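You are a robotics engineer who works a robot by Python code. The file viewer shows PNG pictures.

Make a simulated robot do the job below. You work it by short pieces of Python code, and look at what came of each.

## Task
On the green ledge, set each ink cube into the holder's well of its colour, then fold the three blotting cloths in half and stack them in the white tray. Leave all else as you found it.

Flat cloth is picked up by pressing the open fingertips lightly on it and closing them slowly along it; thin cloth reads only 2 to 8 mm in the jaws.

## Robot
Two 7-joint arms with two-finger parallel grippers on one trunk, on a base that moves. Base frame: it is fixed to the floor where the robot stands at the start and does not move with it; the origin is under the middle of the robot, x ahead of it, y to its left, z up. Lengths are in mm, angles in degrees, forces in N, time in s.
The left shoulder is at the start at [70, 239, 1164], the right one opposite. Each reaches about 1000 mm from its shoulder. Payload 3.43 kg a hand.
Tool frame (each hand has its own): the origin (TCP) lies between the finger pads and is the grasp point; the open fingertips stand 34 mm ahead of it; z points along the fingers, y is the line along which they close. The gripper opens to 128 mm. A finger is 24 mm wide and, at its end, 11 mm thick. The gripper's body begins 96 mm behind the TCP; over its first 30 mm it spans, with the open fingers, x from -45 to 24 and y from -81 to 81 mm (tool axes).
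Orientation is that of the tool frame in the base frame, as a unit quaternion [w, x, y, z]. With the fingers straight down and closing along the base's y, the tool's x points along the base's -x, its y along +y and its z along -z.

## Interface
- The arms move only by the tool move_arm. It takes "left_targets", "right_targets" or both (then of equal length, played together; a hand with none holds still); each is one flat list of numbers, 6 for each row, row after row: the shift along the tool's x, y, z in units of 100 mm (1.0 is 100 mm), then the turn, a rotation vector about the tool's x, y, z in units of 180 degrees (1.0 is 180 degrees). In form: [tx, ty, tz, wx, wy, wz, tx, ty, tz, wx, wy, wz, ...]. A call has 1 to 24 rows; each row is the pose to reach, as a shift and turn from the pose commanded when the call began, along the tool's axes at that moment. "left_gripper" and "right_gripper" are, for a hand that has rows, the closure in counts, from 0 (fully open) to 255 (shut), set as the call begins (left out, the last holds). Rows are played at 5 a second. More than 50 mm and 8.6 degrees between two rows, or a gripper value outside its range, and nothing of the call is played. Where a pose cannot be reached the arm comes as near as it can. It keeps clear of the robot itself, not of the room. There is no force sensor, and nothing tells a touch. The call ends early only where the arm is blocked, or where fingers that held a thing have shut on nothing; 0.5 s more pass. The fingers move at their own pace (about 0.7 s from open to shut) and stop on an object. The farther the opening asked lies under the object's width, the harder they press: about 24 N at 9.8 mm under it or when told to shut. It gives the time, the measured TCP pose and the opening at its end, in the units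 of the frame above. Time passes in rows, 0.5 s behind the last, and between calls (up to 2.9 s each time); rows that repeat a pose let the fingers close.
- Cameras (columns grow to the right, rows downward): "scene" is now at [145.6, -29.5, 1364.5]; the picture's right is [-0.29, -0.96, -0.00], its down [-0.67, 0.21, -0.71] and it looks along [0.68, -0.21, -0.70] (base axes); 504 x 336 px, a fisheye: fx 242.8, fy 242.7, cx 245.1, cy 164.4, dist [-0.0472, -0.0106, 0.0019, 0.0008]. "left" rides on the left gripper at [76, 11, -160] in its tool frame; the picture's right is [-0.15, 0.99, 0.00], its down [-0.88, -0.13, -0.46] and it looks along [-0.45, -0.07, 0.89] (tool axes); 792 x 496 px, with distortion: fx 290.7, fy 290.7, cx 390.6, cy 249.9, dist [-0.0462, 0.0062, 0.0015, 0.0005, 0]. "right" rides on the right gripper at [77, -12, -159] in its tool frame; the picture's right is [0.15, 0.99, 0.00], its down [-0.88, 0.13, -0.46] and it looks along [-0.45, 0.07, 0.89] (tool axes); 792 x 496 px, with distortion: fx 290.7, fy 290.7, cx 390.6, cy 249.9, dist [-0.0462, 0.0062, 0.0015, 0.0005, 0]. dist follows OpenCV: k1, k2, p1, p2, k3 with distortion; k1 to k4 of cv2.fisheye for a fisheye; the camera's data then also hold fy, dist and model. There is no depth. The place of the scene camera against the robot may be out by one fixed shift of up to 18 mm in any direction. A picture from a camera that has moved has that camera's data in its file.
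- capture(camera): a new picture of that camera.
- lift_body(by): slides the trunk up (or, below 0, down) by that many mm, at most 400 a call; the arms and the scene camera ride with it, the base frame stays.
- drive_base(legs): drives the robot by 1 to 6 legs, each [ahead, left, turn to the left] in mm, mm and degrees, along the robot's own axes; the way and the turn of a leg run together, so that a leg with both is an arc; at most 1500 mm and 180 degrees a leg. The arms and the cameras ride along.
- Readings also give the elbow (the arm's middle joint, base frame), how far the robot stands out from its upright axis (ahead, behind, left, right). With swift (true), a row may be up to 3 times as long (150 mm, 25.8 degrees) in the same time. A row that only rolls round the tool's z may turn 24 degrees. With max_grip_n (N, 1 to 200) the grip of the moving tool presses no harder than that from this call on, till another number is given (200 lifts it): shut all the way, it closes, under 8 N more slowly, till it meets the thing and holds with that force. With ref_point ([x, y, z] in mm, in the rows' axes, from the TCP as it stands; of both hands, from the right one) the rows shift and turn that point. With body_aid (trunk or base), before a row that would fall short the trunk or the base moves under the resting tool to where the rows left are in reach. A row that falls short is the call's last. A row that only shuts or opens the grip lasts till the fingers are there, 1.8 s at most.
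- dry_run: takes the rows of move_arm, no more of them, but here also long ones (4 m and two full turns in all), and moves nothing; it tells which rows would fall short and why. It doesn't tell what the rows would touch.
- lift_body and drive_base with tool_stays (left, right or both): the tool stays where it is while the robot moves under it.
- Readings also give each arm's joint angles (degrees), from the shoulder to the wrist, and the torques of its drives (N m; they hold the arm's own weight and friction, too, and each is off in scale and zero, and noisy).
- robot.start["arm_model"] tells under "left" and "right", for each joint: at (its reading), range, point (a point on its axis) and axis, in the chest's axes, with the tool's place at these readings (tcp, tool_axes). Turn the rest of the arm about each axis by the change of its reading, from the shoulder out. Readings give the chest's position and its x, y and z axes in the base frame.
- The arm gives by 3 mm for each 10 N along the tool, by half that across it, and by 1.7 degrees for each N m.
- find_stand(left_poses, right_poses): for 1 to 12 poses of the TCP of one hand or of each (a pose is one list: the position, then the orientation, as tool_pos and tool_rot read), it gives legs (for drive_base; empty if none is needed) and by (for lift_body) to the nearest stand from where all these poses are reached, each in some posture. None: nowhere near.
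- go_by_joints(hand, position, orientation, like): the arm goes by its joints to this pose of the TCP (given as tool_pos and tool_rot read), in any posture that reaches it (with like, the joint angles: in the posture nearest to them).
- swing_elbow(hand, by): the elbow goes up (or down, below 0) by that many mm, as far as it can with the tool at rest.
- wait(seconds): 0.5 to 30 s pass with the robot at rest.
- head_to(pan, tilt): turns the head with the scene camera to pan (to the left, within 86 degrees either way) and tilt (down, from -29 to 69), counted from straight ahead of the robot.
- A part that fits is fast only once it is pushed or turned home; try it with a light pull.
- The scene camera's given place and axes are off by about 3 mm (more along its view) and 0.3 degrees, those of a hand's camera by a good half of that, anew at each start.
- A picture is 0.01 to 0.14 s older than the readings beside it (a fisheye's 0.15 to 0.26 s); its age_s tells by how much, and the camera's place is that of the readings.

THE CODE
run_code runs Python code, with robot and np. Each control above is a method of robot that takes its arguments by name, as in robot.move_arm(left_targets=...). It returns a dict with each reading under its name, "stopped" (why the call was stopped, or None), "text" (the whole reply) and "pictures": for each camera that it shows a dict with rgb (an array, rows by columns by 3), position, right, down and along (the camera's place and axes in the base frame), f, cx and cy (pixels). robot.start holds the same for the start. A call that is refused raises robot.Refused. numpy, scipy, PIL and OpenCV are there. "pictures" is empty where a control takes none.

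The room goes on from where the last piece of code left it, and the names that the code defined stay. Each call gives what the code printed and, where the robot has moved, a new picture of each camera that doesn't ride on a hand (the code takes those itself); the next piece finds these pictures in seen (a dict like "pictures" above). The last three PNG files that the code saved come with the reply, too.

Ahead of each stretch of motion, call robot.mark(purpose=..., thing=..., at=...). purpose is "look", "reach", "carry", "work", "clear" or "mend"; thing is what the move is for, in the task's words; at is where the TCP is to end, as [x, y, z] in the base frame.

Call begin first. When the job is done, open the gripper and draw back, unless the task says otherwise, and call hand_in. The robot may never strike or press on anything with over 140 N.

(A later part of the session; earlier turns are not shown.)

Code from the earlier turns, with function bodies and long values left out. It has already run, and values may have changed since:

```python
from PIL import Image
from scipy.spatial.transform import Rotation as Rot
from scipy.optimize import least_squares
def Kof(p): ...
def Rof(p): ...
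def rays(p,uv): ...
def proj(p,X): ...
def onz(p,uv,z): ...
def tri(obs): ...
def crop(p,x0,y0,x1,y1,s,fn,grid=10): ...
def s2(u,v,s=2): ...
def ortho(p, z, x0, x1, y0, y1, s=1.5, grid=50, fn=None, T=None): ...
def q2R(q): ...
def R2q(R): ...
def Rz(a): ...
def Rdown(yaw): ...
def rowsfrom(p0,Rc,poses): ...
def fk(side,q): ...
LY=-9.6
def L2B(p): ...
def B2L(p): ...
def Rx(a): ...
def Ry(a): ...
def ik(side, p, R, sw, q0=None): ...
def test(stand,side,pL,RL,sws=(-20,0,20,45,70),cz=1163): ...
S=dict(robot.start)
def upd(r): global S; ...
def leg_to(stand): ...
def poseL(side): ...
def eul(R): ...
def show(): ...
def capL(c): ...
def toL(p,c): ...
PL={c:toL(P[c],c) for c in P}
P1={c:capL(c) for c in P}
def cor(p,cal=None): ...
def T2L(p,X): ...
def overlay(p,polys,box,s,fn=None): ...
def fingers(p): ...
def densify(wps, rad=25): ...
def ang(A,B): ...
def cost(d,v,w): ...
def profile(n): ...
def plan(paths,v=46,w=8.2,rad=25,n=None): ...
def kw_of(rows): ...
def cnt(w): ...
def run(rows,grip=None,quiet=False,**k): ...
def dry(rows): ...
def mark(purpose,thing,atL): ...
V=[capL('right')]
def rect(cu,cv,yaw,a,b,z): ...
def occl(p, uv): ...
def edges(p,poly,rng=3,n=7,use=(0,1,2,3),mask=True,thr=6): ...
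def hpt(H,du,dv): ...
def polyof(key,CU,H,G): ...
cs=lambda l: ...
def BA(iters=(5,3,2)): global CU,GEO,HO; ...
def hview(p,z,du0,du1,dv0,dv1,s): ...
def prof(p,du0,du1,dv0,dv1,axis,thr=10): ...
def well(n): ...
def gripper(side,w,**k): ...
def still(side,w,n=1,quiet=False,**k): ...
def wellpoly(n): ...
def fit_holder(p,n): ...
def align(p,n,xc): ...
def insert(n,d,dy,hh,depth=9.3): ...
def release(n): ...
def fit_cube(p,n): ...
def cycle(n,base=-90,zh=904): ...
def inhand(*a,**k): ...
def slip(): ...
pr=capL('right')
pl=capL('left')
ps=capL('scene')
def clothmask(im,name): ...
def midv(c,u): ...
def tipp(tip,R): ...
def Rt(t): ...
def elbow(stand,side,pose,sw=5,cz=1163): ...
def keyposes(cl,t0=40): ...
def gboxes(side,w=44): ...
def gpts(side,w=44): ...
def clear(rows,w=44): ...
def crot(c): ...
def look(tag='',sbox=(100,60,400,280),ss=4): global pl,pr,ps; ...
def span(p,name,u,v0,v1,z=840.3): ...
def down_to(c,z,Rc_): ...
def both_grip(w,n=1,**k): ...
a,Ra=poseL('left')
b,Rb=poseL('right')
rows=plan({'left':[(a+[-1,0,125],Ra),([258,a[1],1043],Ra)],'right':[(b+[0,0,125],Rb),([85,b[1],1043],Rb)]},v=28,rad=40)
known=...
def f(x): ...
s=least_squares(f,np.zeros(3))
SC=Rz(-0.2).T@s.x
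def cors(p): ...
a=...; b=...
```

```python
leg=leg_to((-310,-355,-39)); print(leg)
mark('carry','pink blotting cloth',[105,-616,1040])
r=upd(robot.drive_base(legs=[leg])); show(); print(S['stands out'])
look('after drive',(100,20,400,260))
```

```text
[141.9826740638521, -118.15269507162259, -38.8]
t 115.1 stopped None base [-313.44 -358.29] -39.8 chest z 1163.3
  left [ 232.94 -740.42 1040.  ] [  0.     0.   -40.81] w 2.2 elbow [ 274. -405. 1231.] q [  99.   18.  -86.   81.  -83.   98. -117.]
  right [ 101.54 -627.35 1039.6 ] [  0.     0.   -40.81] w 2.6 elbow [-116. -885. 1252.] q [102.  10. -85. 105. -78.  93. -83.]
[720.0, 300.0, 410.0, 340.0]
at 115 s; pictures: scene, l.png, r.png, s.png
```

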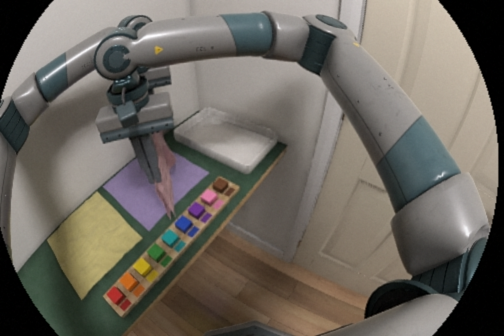

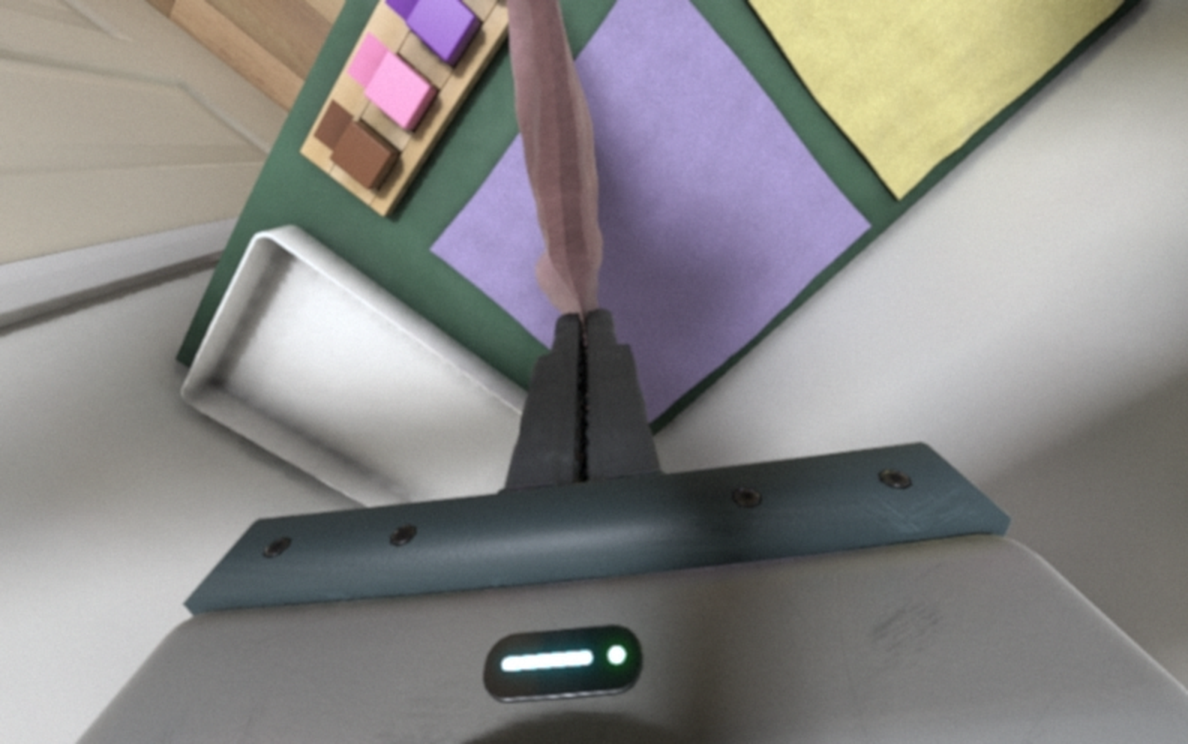

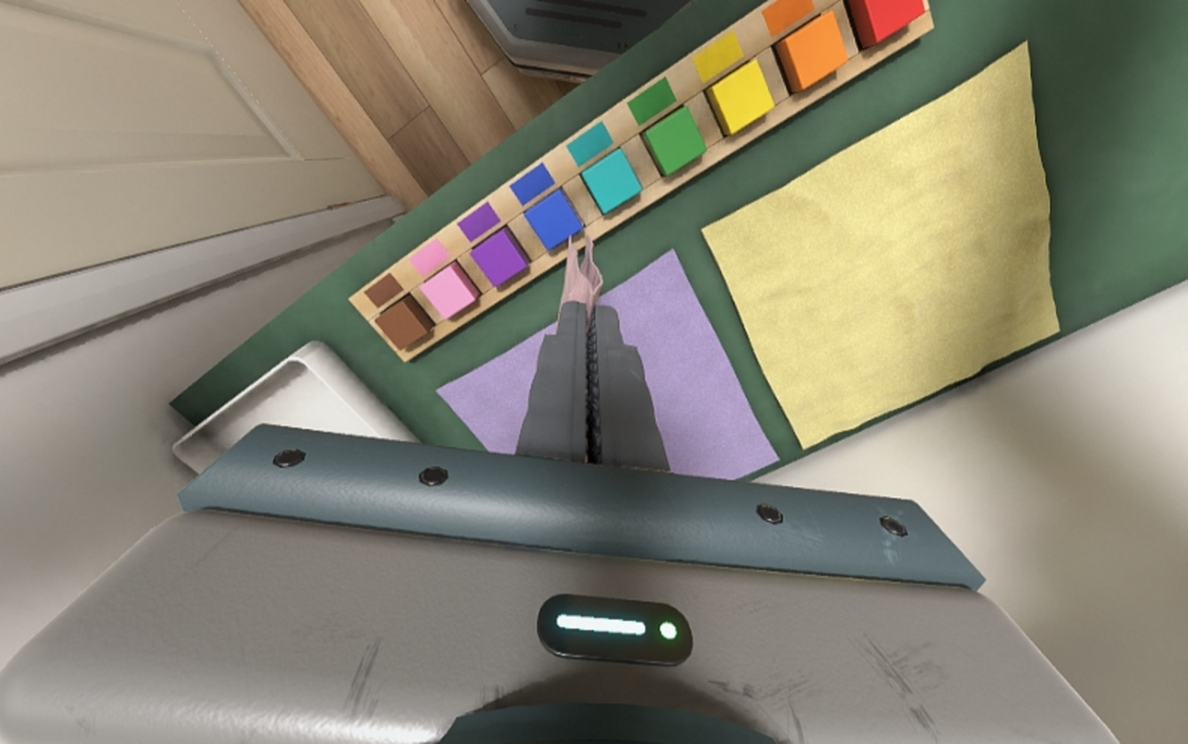

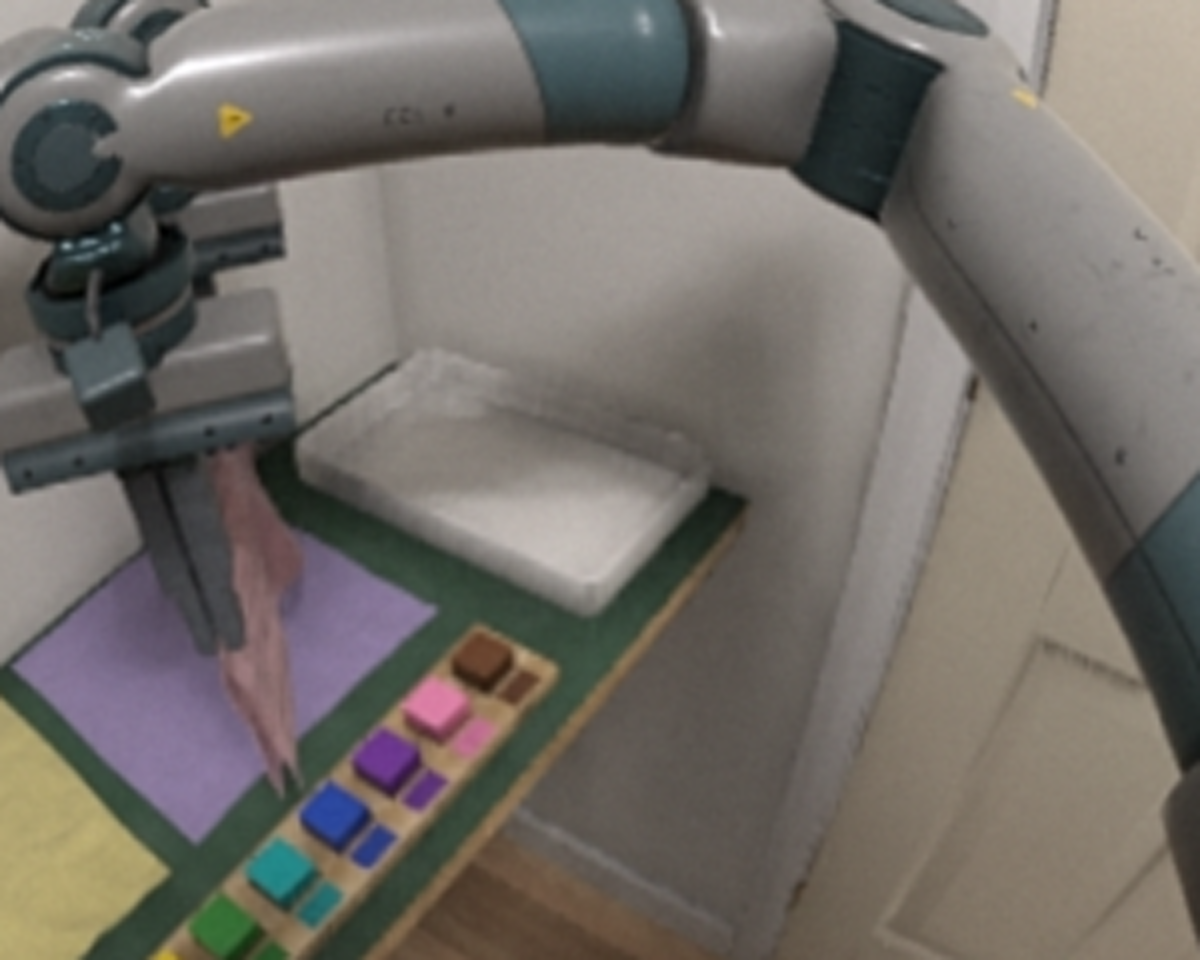

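```python
i1=ortho(cor(pl),874,0,400,-1100,-800,2,grid=20); i2=ortho(cor(pr),874,0,400,-1100,-800,2,grid=20); i3=ortho(cor(P1['right']),874,0,400,-1100,-800,2,grid=20)
Image.fromarray(np.hstack([i1,i2,i3])).save('l.png')
print('ledge right front corner',tri([(cor(pl),s2(176,358,1.5)),(cor(pr),s2(168,404,1.5))]),onz(cor(pl),[s2(176,358,1.5)],838),onz(cor(pr),[s2(168,404,1.5)],838))
def tips():
    return {s:poseL(s)[0]+poseL(s)[1][:,2]*34 for s in('left','right')}
def pair(cen,yaw,tilt,sep):
    R=Rz(yaw)@Rt(tilt); d=Rz(yaw)@[sep/2,0,0]
    return tipp(np.array(cen,float)+d,R),tipp(np.array(cen,float)-d,R)
def pair_now():
    t=tips(); d=t['left']-t['right']; yaw=np.degrees(np.arctan2(d[1],d[0])); z=Rz(yaw).T@poseL('right')[1][:,2]
    return np.r_[(t['left']+t['right'])/2,yaw,np.degrees(np.arctan2(-z[1],-z[2])),np.linalg.norm(d)]
from scipy.interpolate import PchipInterpolator
def pair_rows(keys,v=35,w=6.5):
    K=np.array([pair_now()]+[list(k) for k in keys],float)
    s=np.r_[0,np.cumsum(np.maximum(np.linalg.norm(np.diff(K[:,:3],axis=0),axis=1)/v,np.abs(np.diff(K[:,3:5],axis=0)).max(1)/w))]
    D=PchipInterpolator(s,K)(np.linspace(0,s[-1],120)); ps_=[pair(k[:3],*k[3:]) for k in D]
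    c=np.r_[0,np.cumsum([max(max(np.linalg.norm(a[i][0]-b[i][0]) for i in(0,1))/v,ang(a[0][1],b[0][1])/w,1e-9) for a,b in zip(ps_[:-1],ps_[1:])])]
    n=1
    while profile(n)[1]<c[-1]: n+=1
    ks=[np.array([np.interp(f*c[-1],c,D[:,j]) for j in range(6)]) for f in profile(n)[0]]
    pp=[pair(k[:3],*k[3:]) for k in ks]
    # keep each hand's small own offset from the ideal pair
    k0=K[0]; id0=pair(k0[:3],*k0[3:]); out={}
    for i,sd in enumerate(('left','right')):
        dR=id0[i][1].T@poseL(sd)[1]; rv=Rot.from_matrix(dR).as_rotvec()
        out[sd]=[(p[i][0],p[i][1]@Rot.from_rotvec(rv*(1-f)).as_matrix()) for p,f in zip(pp,profile(n)[0])]
    return out
print(pair_now())
SEP=pair_now()[5]
rows=pair_rows([[170,-850,1010,-15,22,SEP],[172,-975,1003,0,38,SEP],[172,-1022,972,0,40,SEP]])
print(len(rows['left']),clear(rows,3),dry(rows))
```

```text
ledge right front corner (array([   -2.47, -1060.09,   836.65]), [0.5, 0.5]) [[   -1.42 -1058.03   838.  ]] [[   -2.53 -1059.05   838.  ]]
[ 167.24 -683.89 1005.8   -40.71   -0.    173.35]
13 {'hands': 26.3, 'back': 57.1, 'side': 41.4, 'low': 964.0} every row is in reach
at 118 s; pictures: scene, l.png
```

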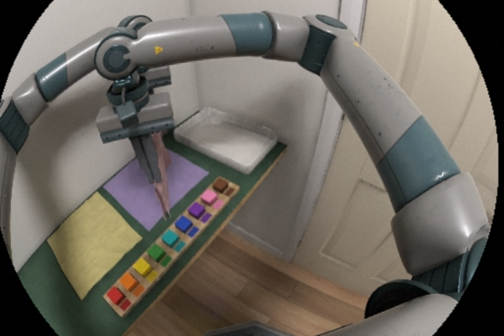

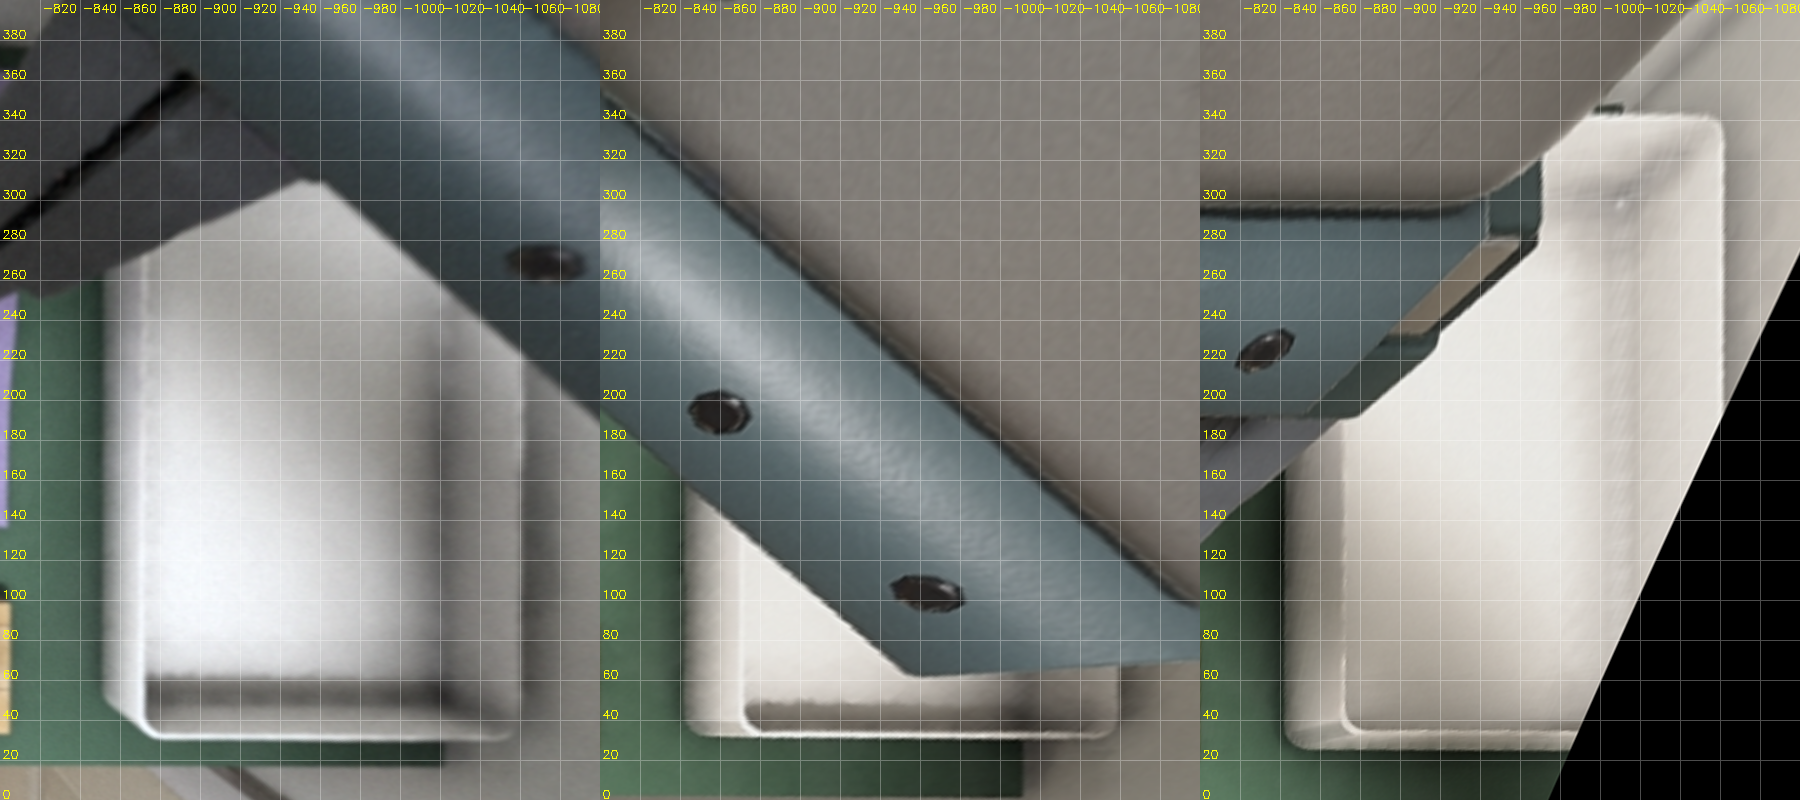

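```python
rows=pair_rows([[168,-850,1010,-15,22,SEP],[169,-975,1003,0,38,SEP],[169,-1022,970,0,40,SEP]])
mark('carry','pink blotting cloth',rows['right'][-1][0])
run(rows); print(pair_now())
look('pink over tray',(140,40,340,200),6)
```

```text
t 121.8 stopped None base [-313.42 -358.39] -39.8 chest z 1163.8
  left [ 256.05 -999.39  996.  ] [-39.67   0.02  -0.17] w 2.2 elbow [ 209. -510. 1152.] q [ 88.   2. -80.  50. -97.  56. -92.]
  right [  82.58 -999.12  996.3 ] [-40.04   0.02  -0.06] w 2.6 elbow [-226. -959. 1271.] q [ 108.   27. -113.   98. -112.   93. -149.]
[  169.26 -1021.05   970.05    -0.04    40.04   173.44]
at 122 s; pictures: scene, l.png, r.png, s.png
```

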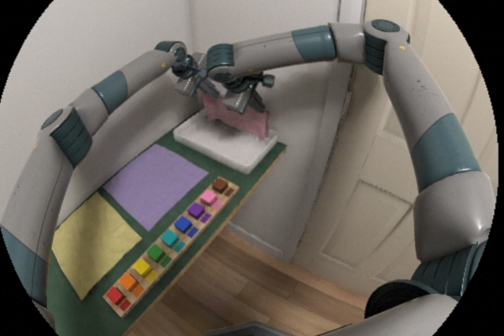

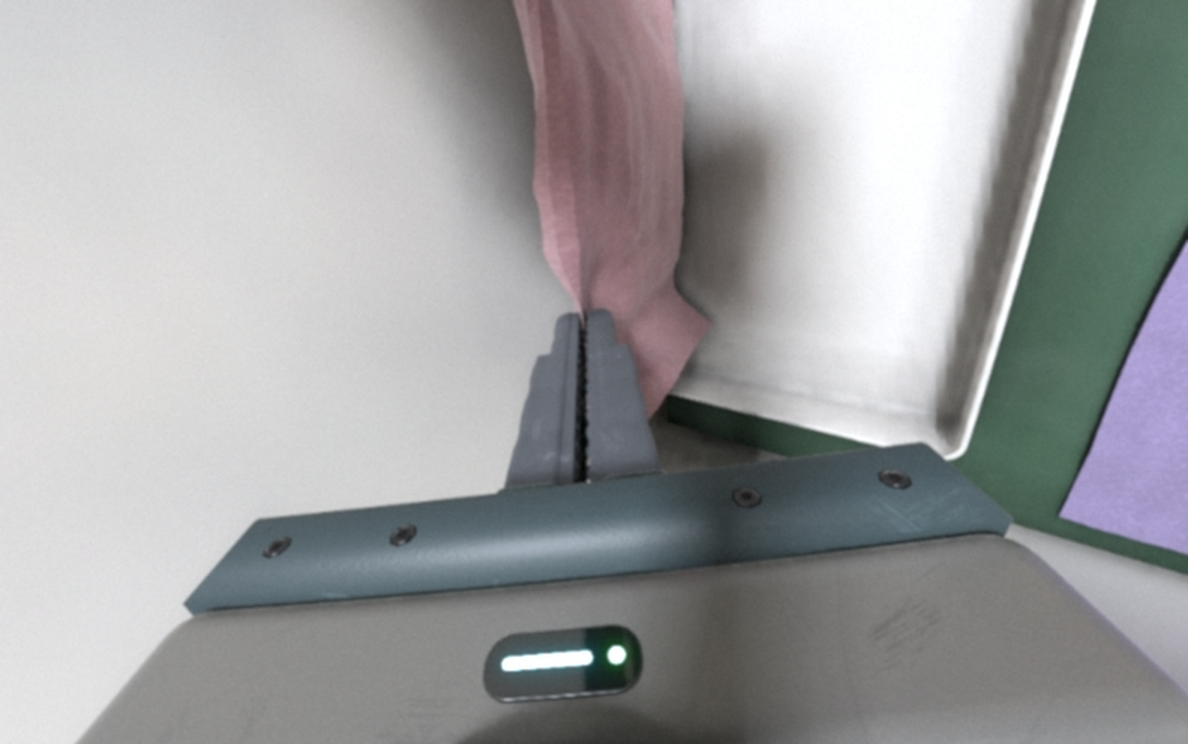

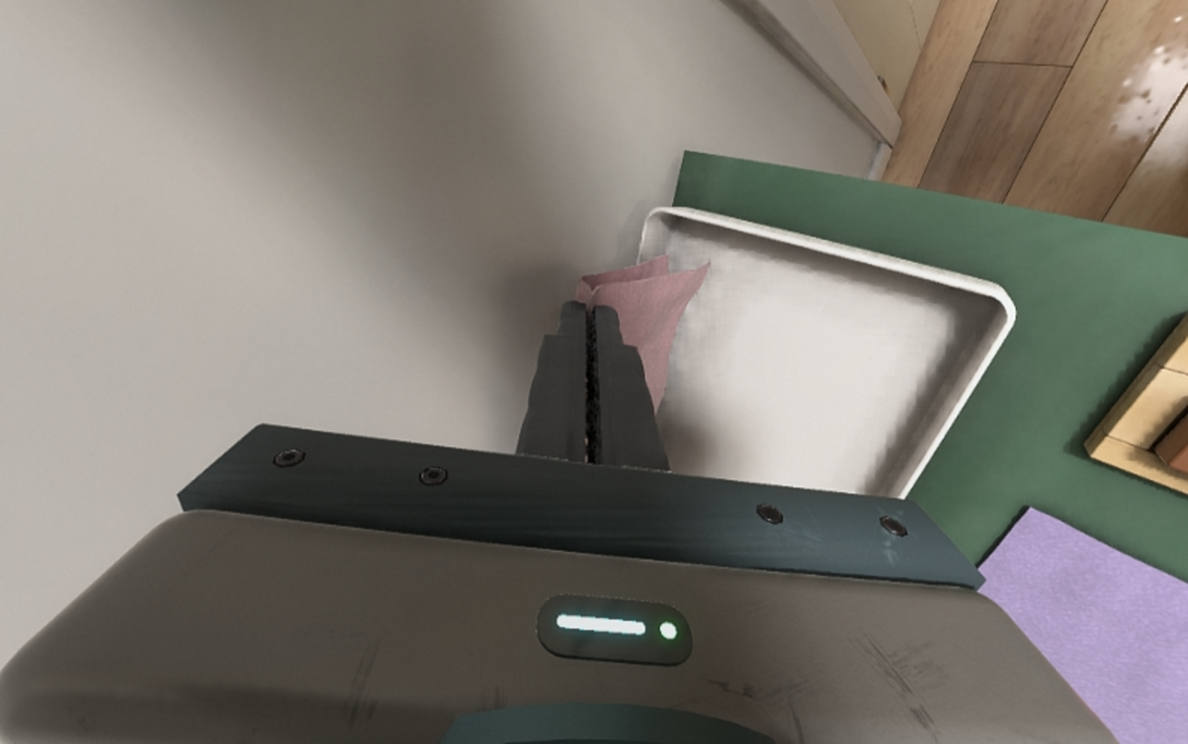

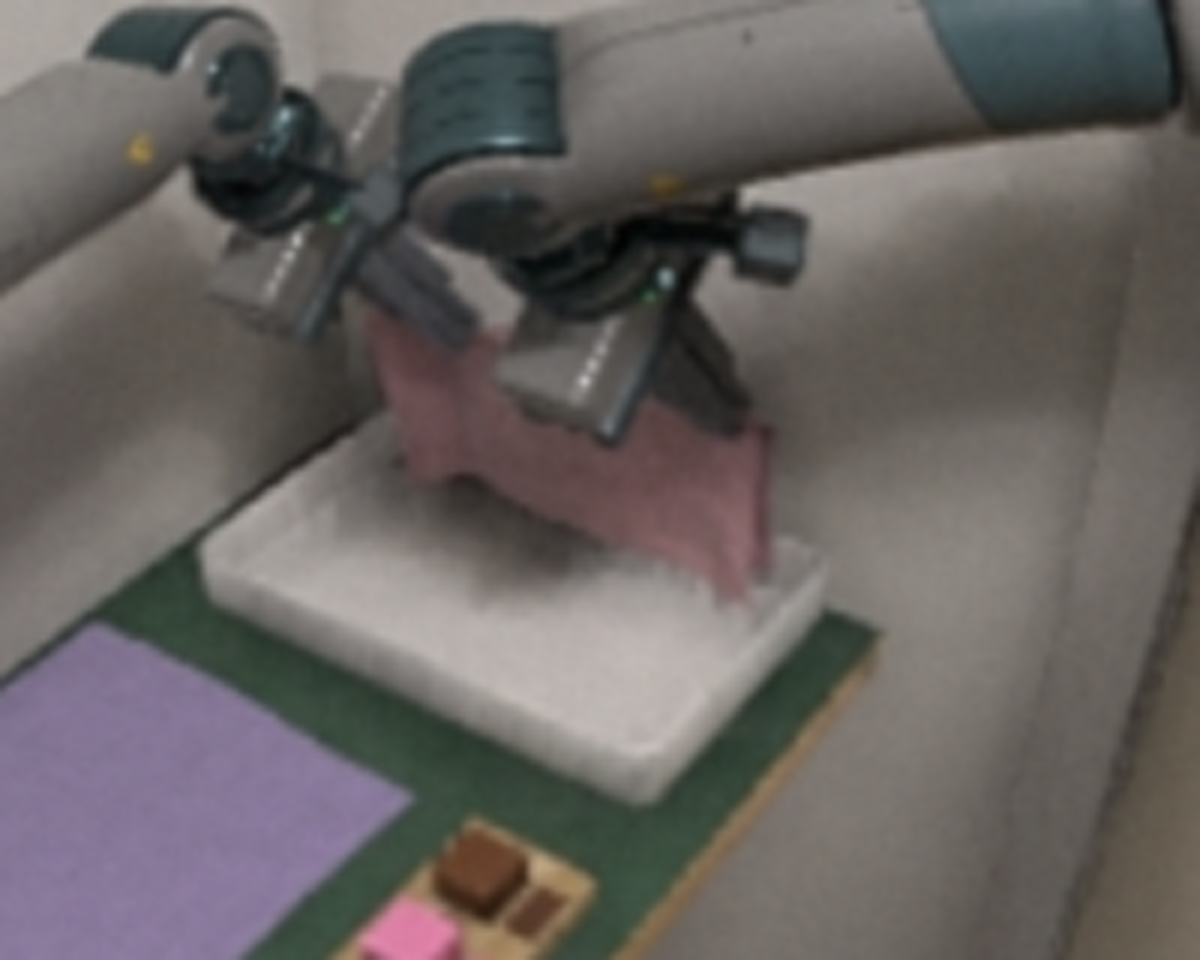

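```python
def sc(p):
    q=dict(p); x,y,h=S['robot x, y, heading']; q['position']=p['position']+Rz(h-LY)@SC; return q
def s6(u,v,x0=140,y0=40,s=6): return (x0+(u+.5)/s-.5,y0+(v+.5)/s-.5)
q=sc(ps)
print('check purple corner',onz(q,[s6(413,798)],840),onz(cor(pl),[s2(1061,516,1.5)],840))
print(tri([(q,s6(745,603)),(cor(pr),s2(711,262,1.5))]))
print(tri([(q,s6(770,582)),(cor(pr),s2(667,255,1.5))]))
print(tri([(q,s6(422,482)),(cor(pl),s2(711,321,1.5))]))
print('floor edge right cam',onz(cor(pr),[s2(668,240,1.5),s2(940,305,1.5)],841))
def lay(z0,dv=0):
    return [[169,-1015+dv,z0+118,0,40,SEP],[169,-992+dv,z0+106,0,40,SEP],[169,-963+dv,z0+78,0,41,SEP],[169,-938+dv,z0+44,0,42,SEP],[169,-922+dv,z0+16,0,43,SEP]]
rows=pair_rows(lay(841),v=14)
print(len(rows['left']),clear(rows,3),dry(rows)); print(np.array([r[0]+r[1][:,2]*34 for r in rows['right']]))
```

```text
check purple corner [[ 138.69 -814.27  840.  ]] [[ 384.6  -820.67  840.  ]]
(array([   61.61, -1011.55,   863.29]), [4.1, 4.1])
(array([   66.89, -1049.04,   851.37]), [3.4, 3.4])
(array([  291.55, -1011.69,   858.34]), [1.4, 1.4])
floor edge right cam [[   55.9  -1058.34   841.  ]
 [   49.87  -894.82   841.  ]]
13 {'hands': 26.3, 'back': 96.8, 'side': 45.1, 'low': 848.5} every row is in reach
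[[   82.38 -1018.34   963.8 ]
 [   82.31 -1010.41   955.63]
 [   82.31  -997.93   950.17]
 [   82.31  -986.5    942.89]
 [   82.31  -976.58   933.83]
 [   82.31  -967.44   924.05]
 [   82.32  -958.68   913.88]
 [   82.32  -950.45   903.23]
 [   82.32  -942.74   892.21]
 [   82.32  -935.44   880.94]
 [   82.32  -928.62   869.4 ]
 [   82.32  -923.84   860.57]
 [   82.33  -922.     857.  ]]
at 122 s; pictures: scene
```

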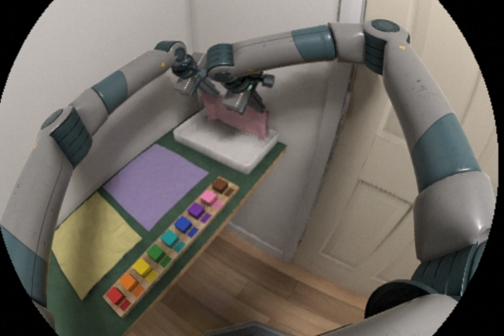

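```python
for z in(850,857):
    print(z,onz(cor(pr),[s2(*p,1.5) for p in[(711,262),(697,295),(680,320),(668,365),(657,412),(667,255)]],z)[:,:2].round(0).tolist())
    print(z,onz(cor(pl),[s2(*p,1.5) for p in[(675,5),(683,100),(684,200),(675,285),(711,321),(680,375),(652,416)]],z)[:,:2].round(0).tolist())
    print(z,onz(sc(ps),[s6(*p) for p in[(745,603),(680,568),(600,540),(520,505),(465,474),(422,482),(770,582)]],z)[:,:2].round(0).tolist())
pr2=capL('right'); crop(pr2,360,120,520,300,6,'r.png')
```

```text
850 [[61.0, -1019.0], [84.0, -1023.0], [105.0, -1030.0], [141.0, -1031.0], [182.0, -1030.0], [64.0, -1052.0]]
850 [[115.0, -1031.0], [160.0, -1030.0], [215.0, -1032.0], [271.0, -1043.0], [294.0, -1017.0], [342.0, -1043.0], [388.0, -1073.0]]
850 [[73.0, -1024.0], [120.0, -1031.0], [173.0, -1029.0], [234.0, -1032.0], [284.0, -1041.0], [301.0, -1020.0], [70.0, -1048.0]]
857 [[59.0, -1016.0], [82.0, -1020.0], [102.0, -1027.0], [138.0, -1027.0], [178.0, -1026.0], [63.0, -1048.0]]
857 [[117.0, -1027.0], [161.0, -1026.0], [214.0, -1029.0], [268.0, -1039.0], [291.0, -1013.0], [337.0, -1039.0], [382.0, -1068.0]]
857 [[69.0, -1016.0], [115.0, -1023.0], [167.0, -1021.0], [227.0, -1024.0], [277.0, -1033.0], [294.0, -1012.0], [66.0, -1040.0]]
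at 122 s; pictures: r.png
```

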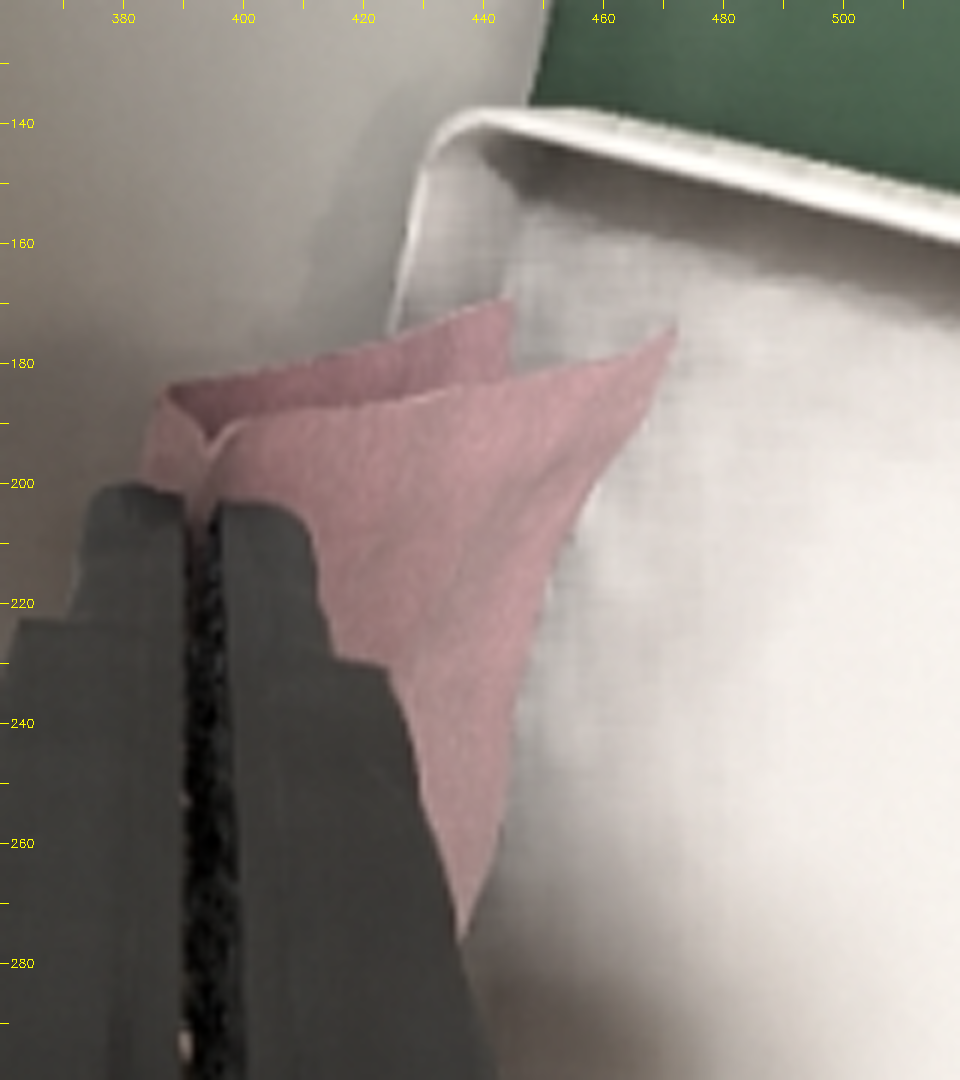

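```python
K=lambda v,z,t=40,u=169: [u,v,z,0,t,SEP]
def rimclear(rows,w):
    m=1e9; rim=np.array([[u,v,z] for u in np.arange(35,340,4.) for v in(-870,-874) for z in(874,868,860)])
    for s in rows:
        for p,R in rows[s]:
            Y=(rim-p)@R
            for lo,hi in gboxes(s,w): m=min(m,np.linalg.norm(np.maximum(np.maximum(np.array(lo)-Y,Y-np.array(hi)),0),axis=1).min())
    return round(m,1)
for t in(30,35,40):
    a,b=pair([169,-914,867],0,t,SEP); print(t,rimclear({'left':[a],'right':[b]},3),rimclear({'left':[a],'right':[b]},16))
rows=pair_rows([K(-1031,959),K(-1018,955),K(-1000,947),K(-980,934,39),K(-962,919,38)],v=13)
print(len(rows['left']),clear(rows,3),dry(rows)); print(np.array([r[0]+r[1][:,2]*34 for r in rows['right']])[:,1:].T)
mark('carry','pink blotting cloth',pair([169,-914,867],0,35,SEP)[1][0])
run(rows); print(pair_now())
look('pink half laid',(140,40,340,200),6)
```

```text
30 13.3 10.1
35 9.8 6.4
40 6.5 3.4
9 {'hands': 26.3, 'back': 96.7, 'side': 33.9, 'low': 911.3} every row is in reach
[[-1026.14 -1029.53 -1017.08 -1005.26  -993.89  -982.9   -972.41  -964.91  -962.  ]
 [  966.22   957.78   954.66   949.65   943.5    936.11   928.12   921.68   919.  ]]
t 124.5 stopped None base [-313.42 -358.39] -39.8 chest z 1163.8
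  left [ 255.72 -941.03  945.9 ] [-38.16  -0.22   0.21] w 2.2 elbow [ 251. -453. 1124.] q [  84.   11.  -84.   67. -102.   54.  -83.]
  right [  82.96 -940.84  946.  ] [-38.16  -0.25   0.1 ] w 2.6 elbow [-199. -951. 1245.] q [ 103.   23. -113.  103. -112.   94. -140.]
[ 169.51 -961.94  919.22   -0.06   38.16  172.77]
at 125 s; pictures: scene, l.png, r.png, s.png
```

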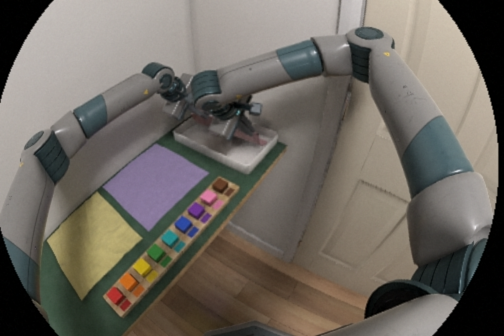

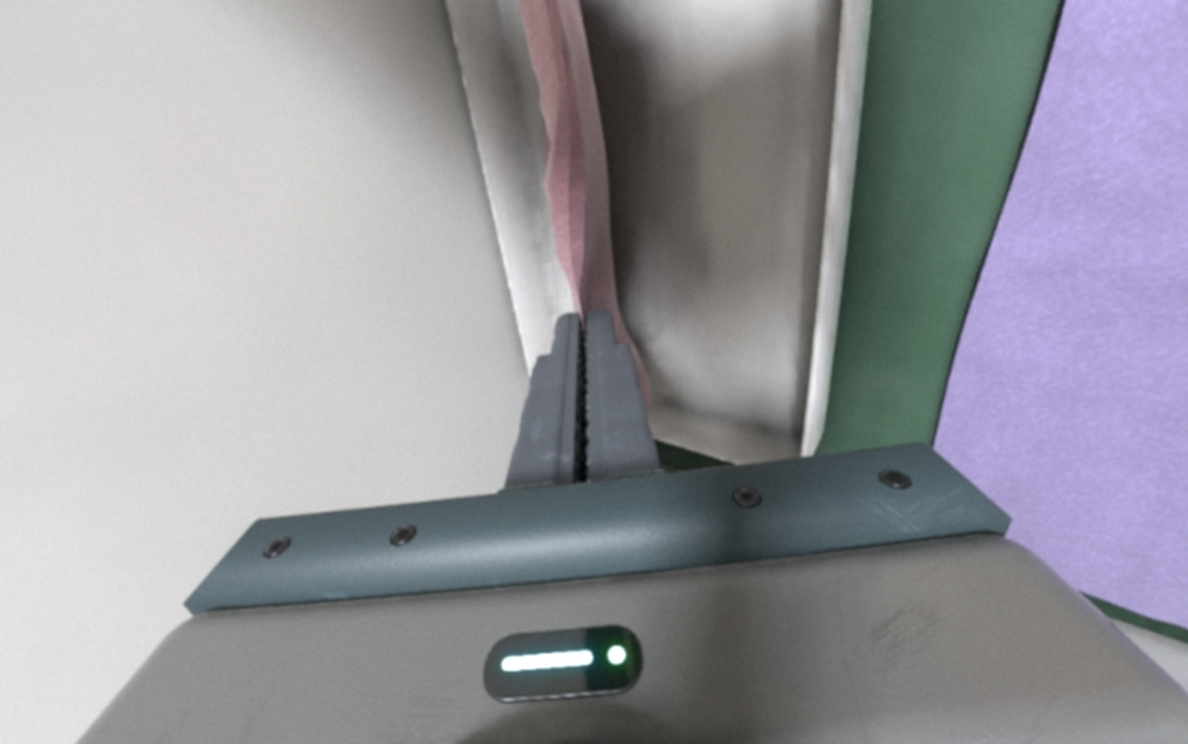

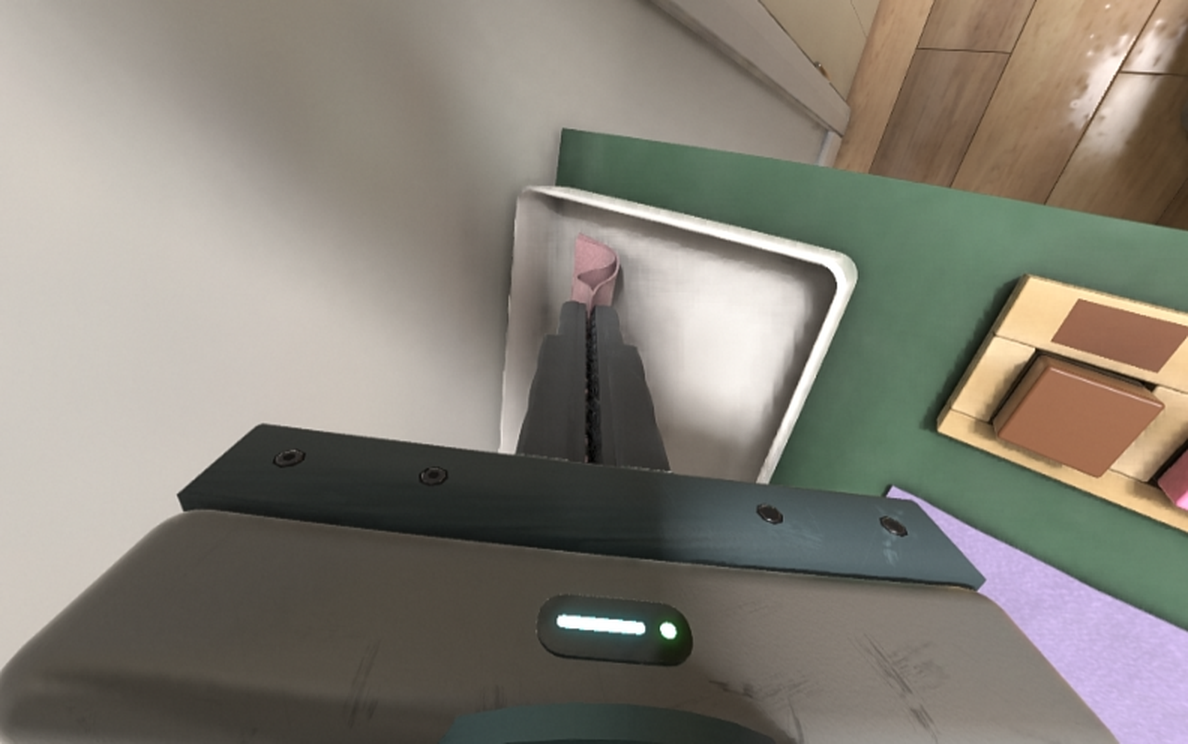

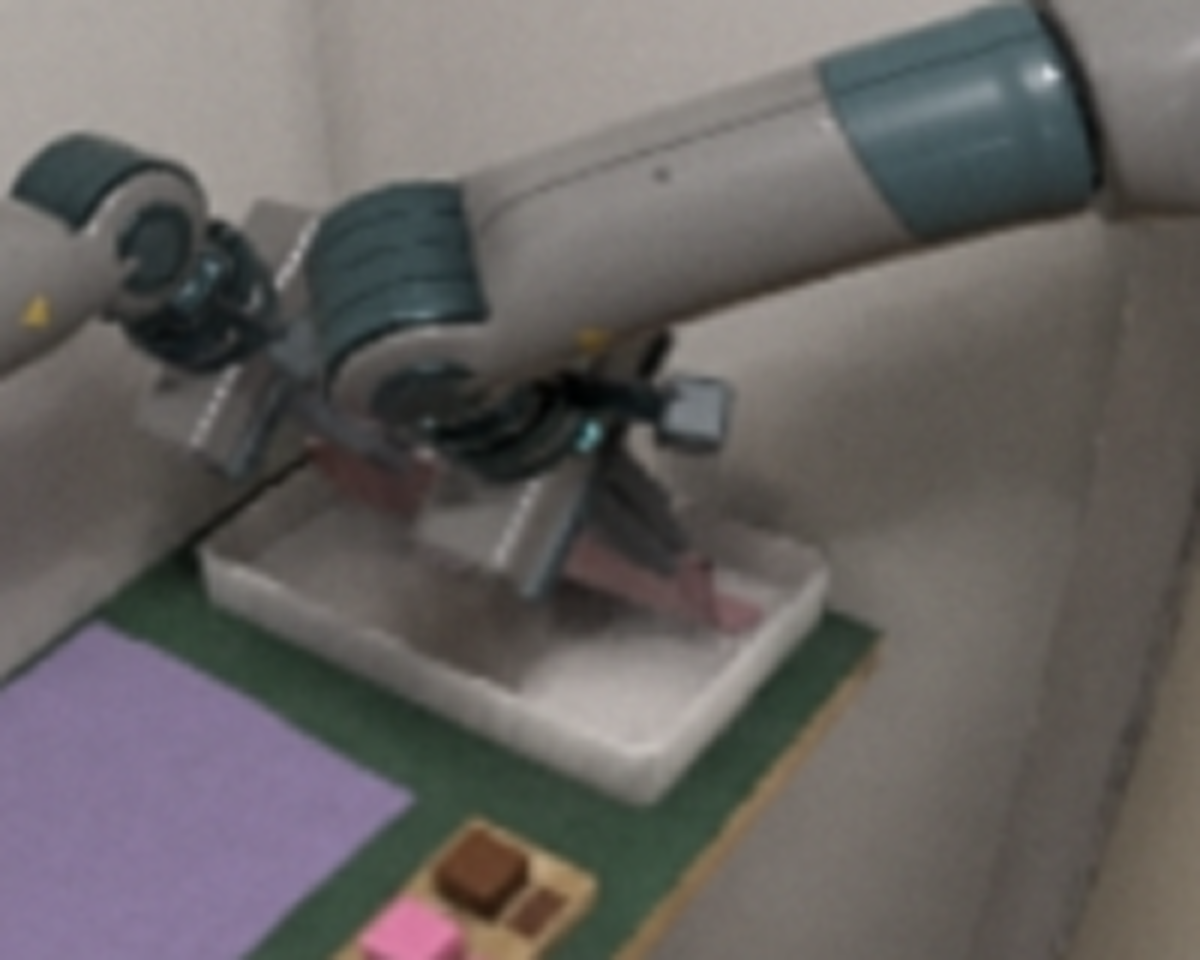

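```python
e=onz(cor(pr),[s2(580,234,1.5),s2(572,285,1.5)],845); e2=onz(cor(pl),[s2(524,5,1.5),s2(540,100,1.5)],845); print(e,e2)
rows=pair_rows([K(-940,895,37),K(-922,875,35),K(-911,865,34)],v=14)
print(len(rows['left']),clear(rows,3),rimclear(rows,16))
run(rows); print(pair_now())
look('pink laid',(140,40,340,200),6)
```

```text
[[   57.94 -1030.27   845.  ]
 [   92.65 -1031.25   845.  ]] [[  102.14 -1034.93   845.  ]
 [  147.97 -1034.81   845.  ]]
7 {'hands': 25.8, 'back': 97.3, 'side': 105.6, 'low': 858.0} 6.6
t 126.9 stopped None base [-313.42 -358.39] -39.8 chest z 1163.8
  left [ 255.52 -891.88  892.8 ] [-34.2    0.19   0.07] w 2.2 elbow [ 268. -418. 1102.] q [  81.   16.  -86.   75. -104.   55.  -80.]
  right [  81.88 -891.83  893.4 ] [-33.72   0.19  -0.05] w 2.6 elbow [-177. -943. 1212.] q [  98.   20. -113.  104. -112.   93. -134.]
[ 168.61 -910.85  864.9    -0.09   33.72  173.68]
at 127 s; pictures: scene, l.png, r.png, s.png
```

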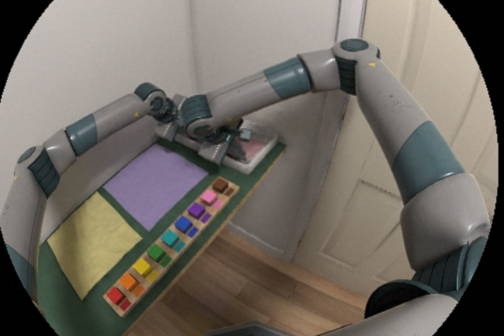

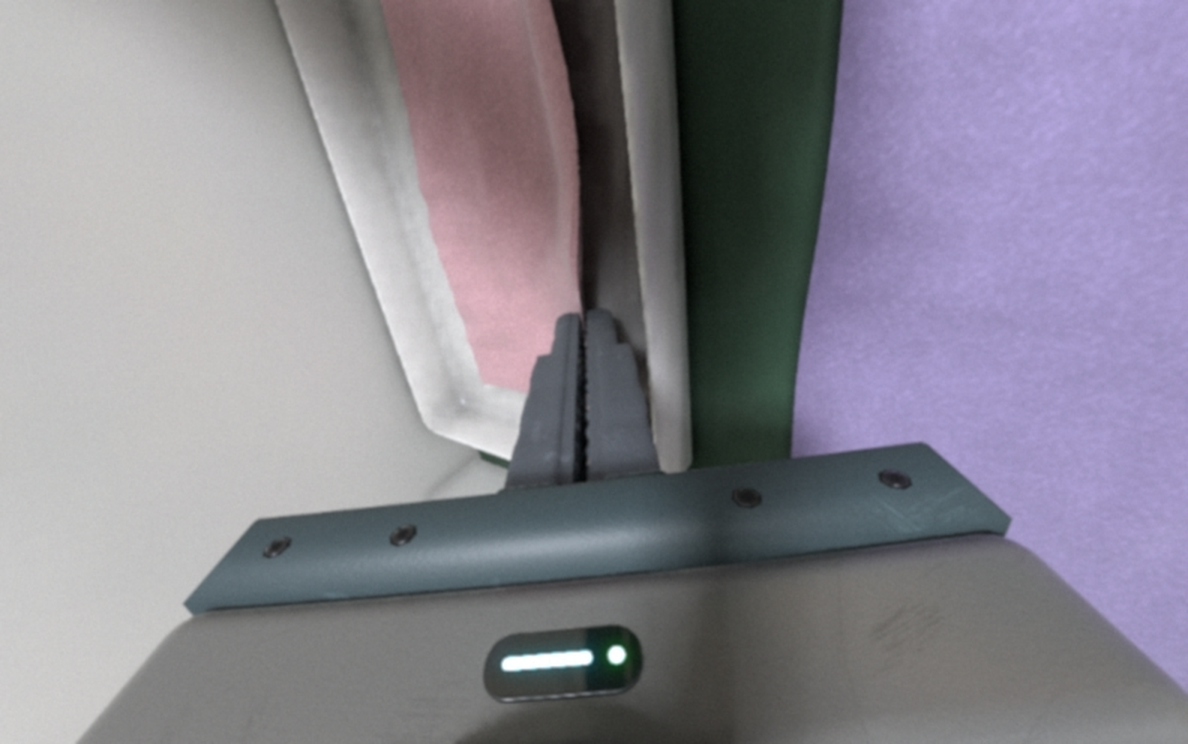

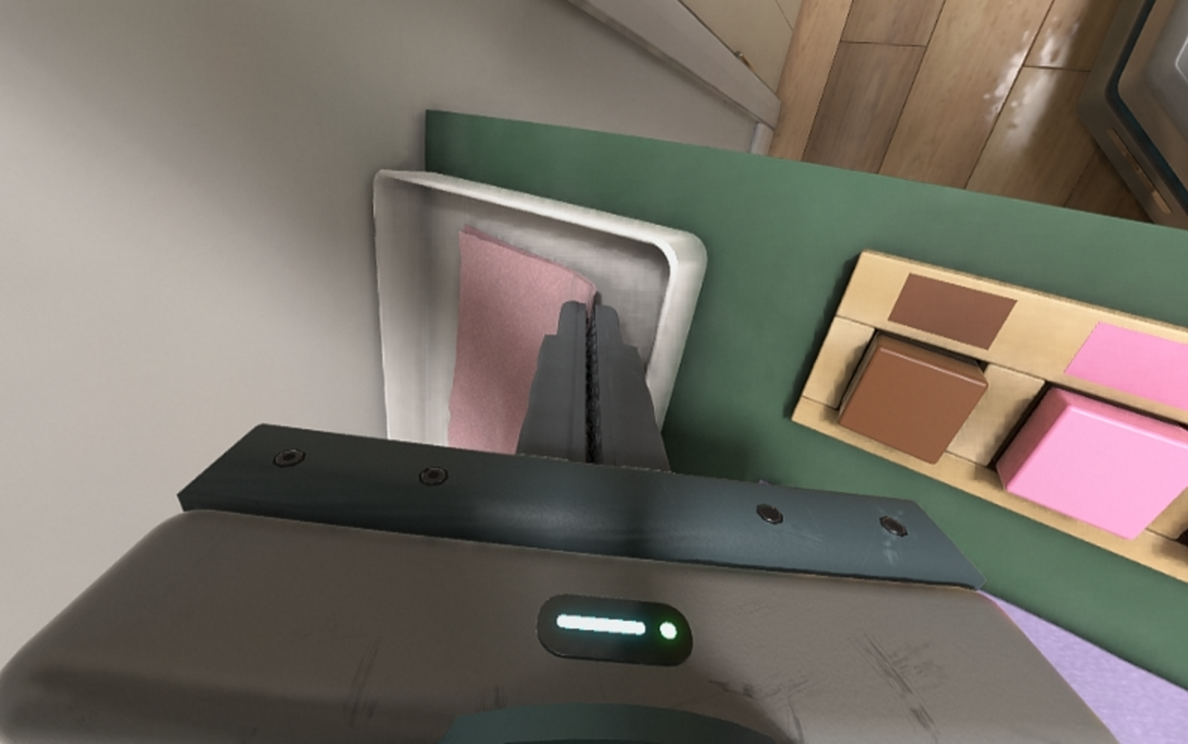

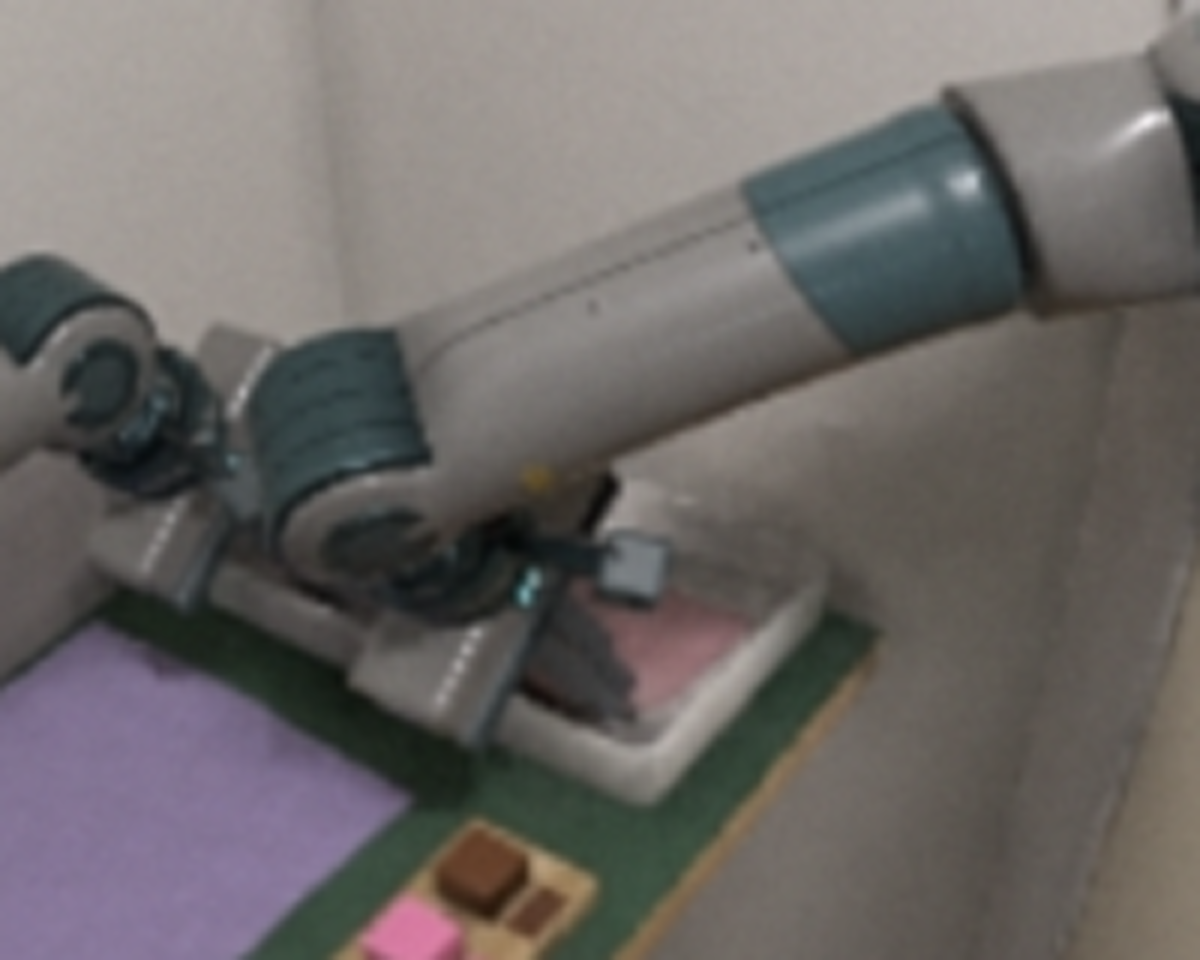

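```python
print(onz(cor(pr),[s2(462,230,1.5),s2(448,440,1.5)],845),onz(cor(pl),[s2(484,384,1.5),s2(380,5,1.5)],845))
mark('clear','pink blotting cloth',pair([200,-830,950],0,15,SEP)[1][0])
both_grip(16,max_grip_n=15)
rows=pair_rows([K(-892,900,32),K(-835,945,16,200)],v=30)
print(len(rows['left']),clear(rows,16),rimclear(rows,16))
run(rows)
look('pink released',(140,40,340,200),6)
```

```text
[[   59.75 -1018.27   845.  ]
 [  220.11 -1029.33   845.  ]] [[  312.95 -1023.07   845.  ]
 [   95.54 -1022.49   845.  ]]
t 127.5 stopped None base [-313.42 -358.39] -39.8 chest z 1163.8
  left [ 255.48 -892.29  892.6 ] [-34.2    0.19   0.07] w 16.3 elbow [ 268. -418. 1102.] q [  81.   16.  -86.   75. -104.   55.  -80.]
  right [  81.24 -892.25  893.2 ] [-33.73   0.34   0.03] w 16.6 elbow [-178. -944. 1212.] q [  98.   21. -113.  104. -112.   93. -134.]
6 {'hands': 26.1, 'back': 66.3, 'side': 151.4, 'low': 867.2} 9.2
t 129.5 stopped None base [-313.42 -358.39] -39.8 chest z 1163.8
  left [ 286.46 -825.99  978.7 ] [-16.05   0.15  -0.03] w 16.3 elbow [ 272. -421. 1182.] q [ 92.  16. -86.  70. -91.  78. -86.]
  right [ 113.79 -825.69  978.  ] [-15.89  -0.29   0.03] w 16.6 elbow [-176. -937. 1246.] q [ 102.   20. -100.   99.  -92.   92. -142.]
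at 129 s; pictures: scene, l.png, r.png, s.png
```

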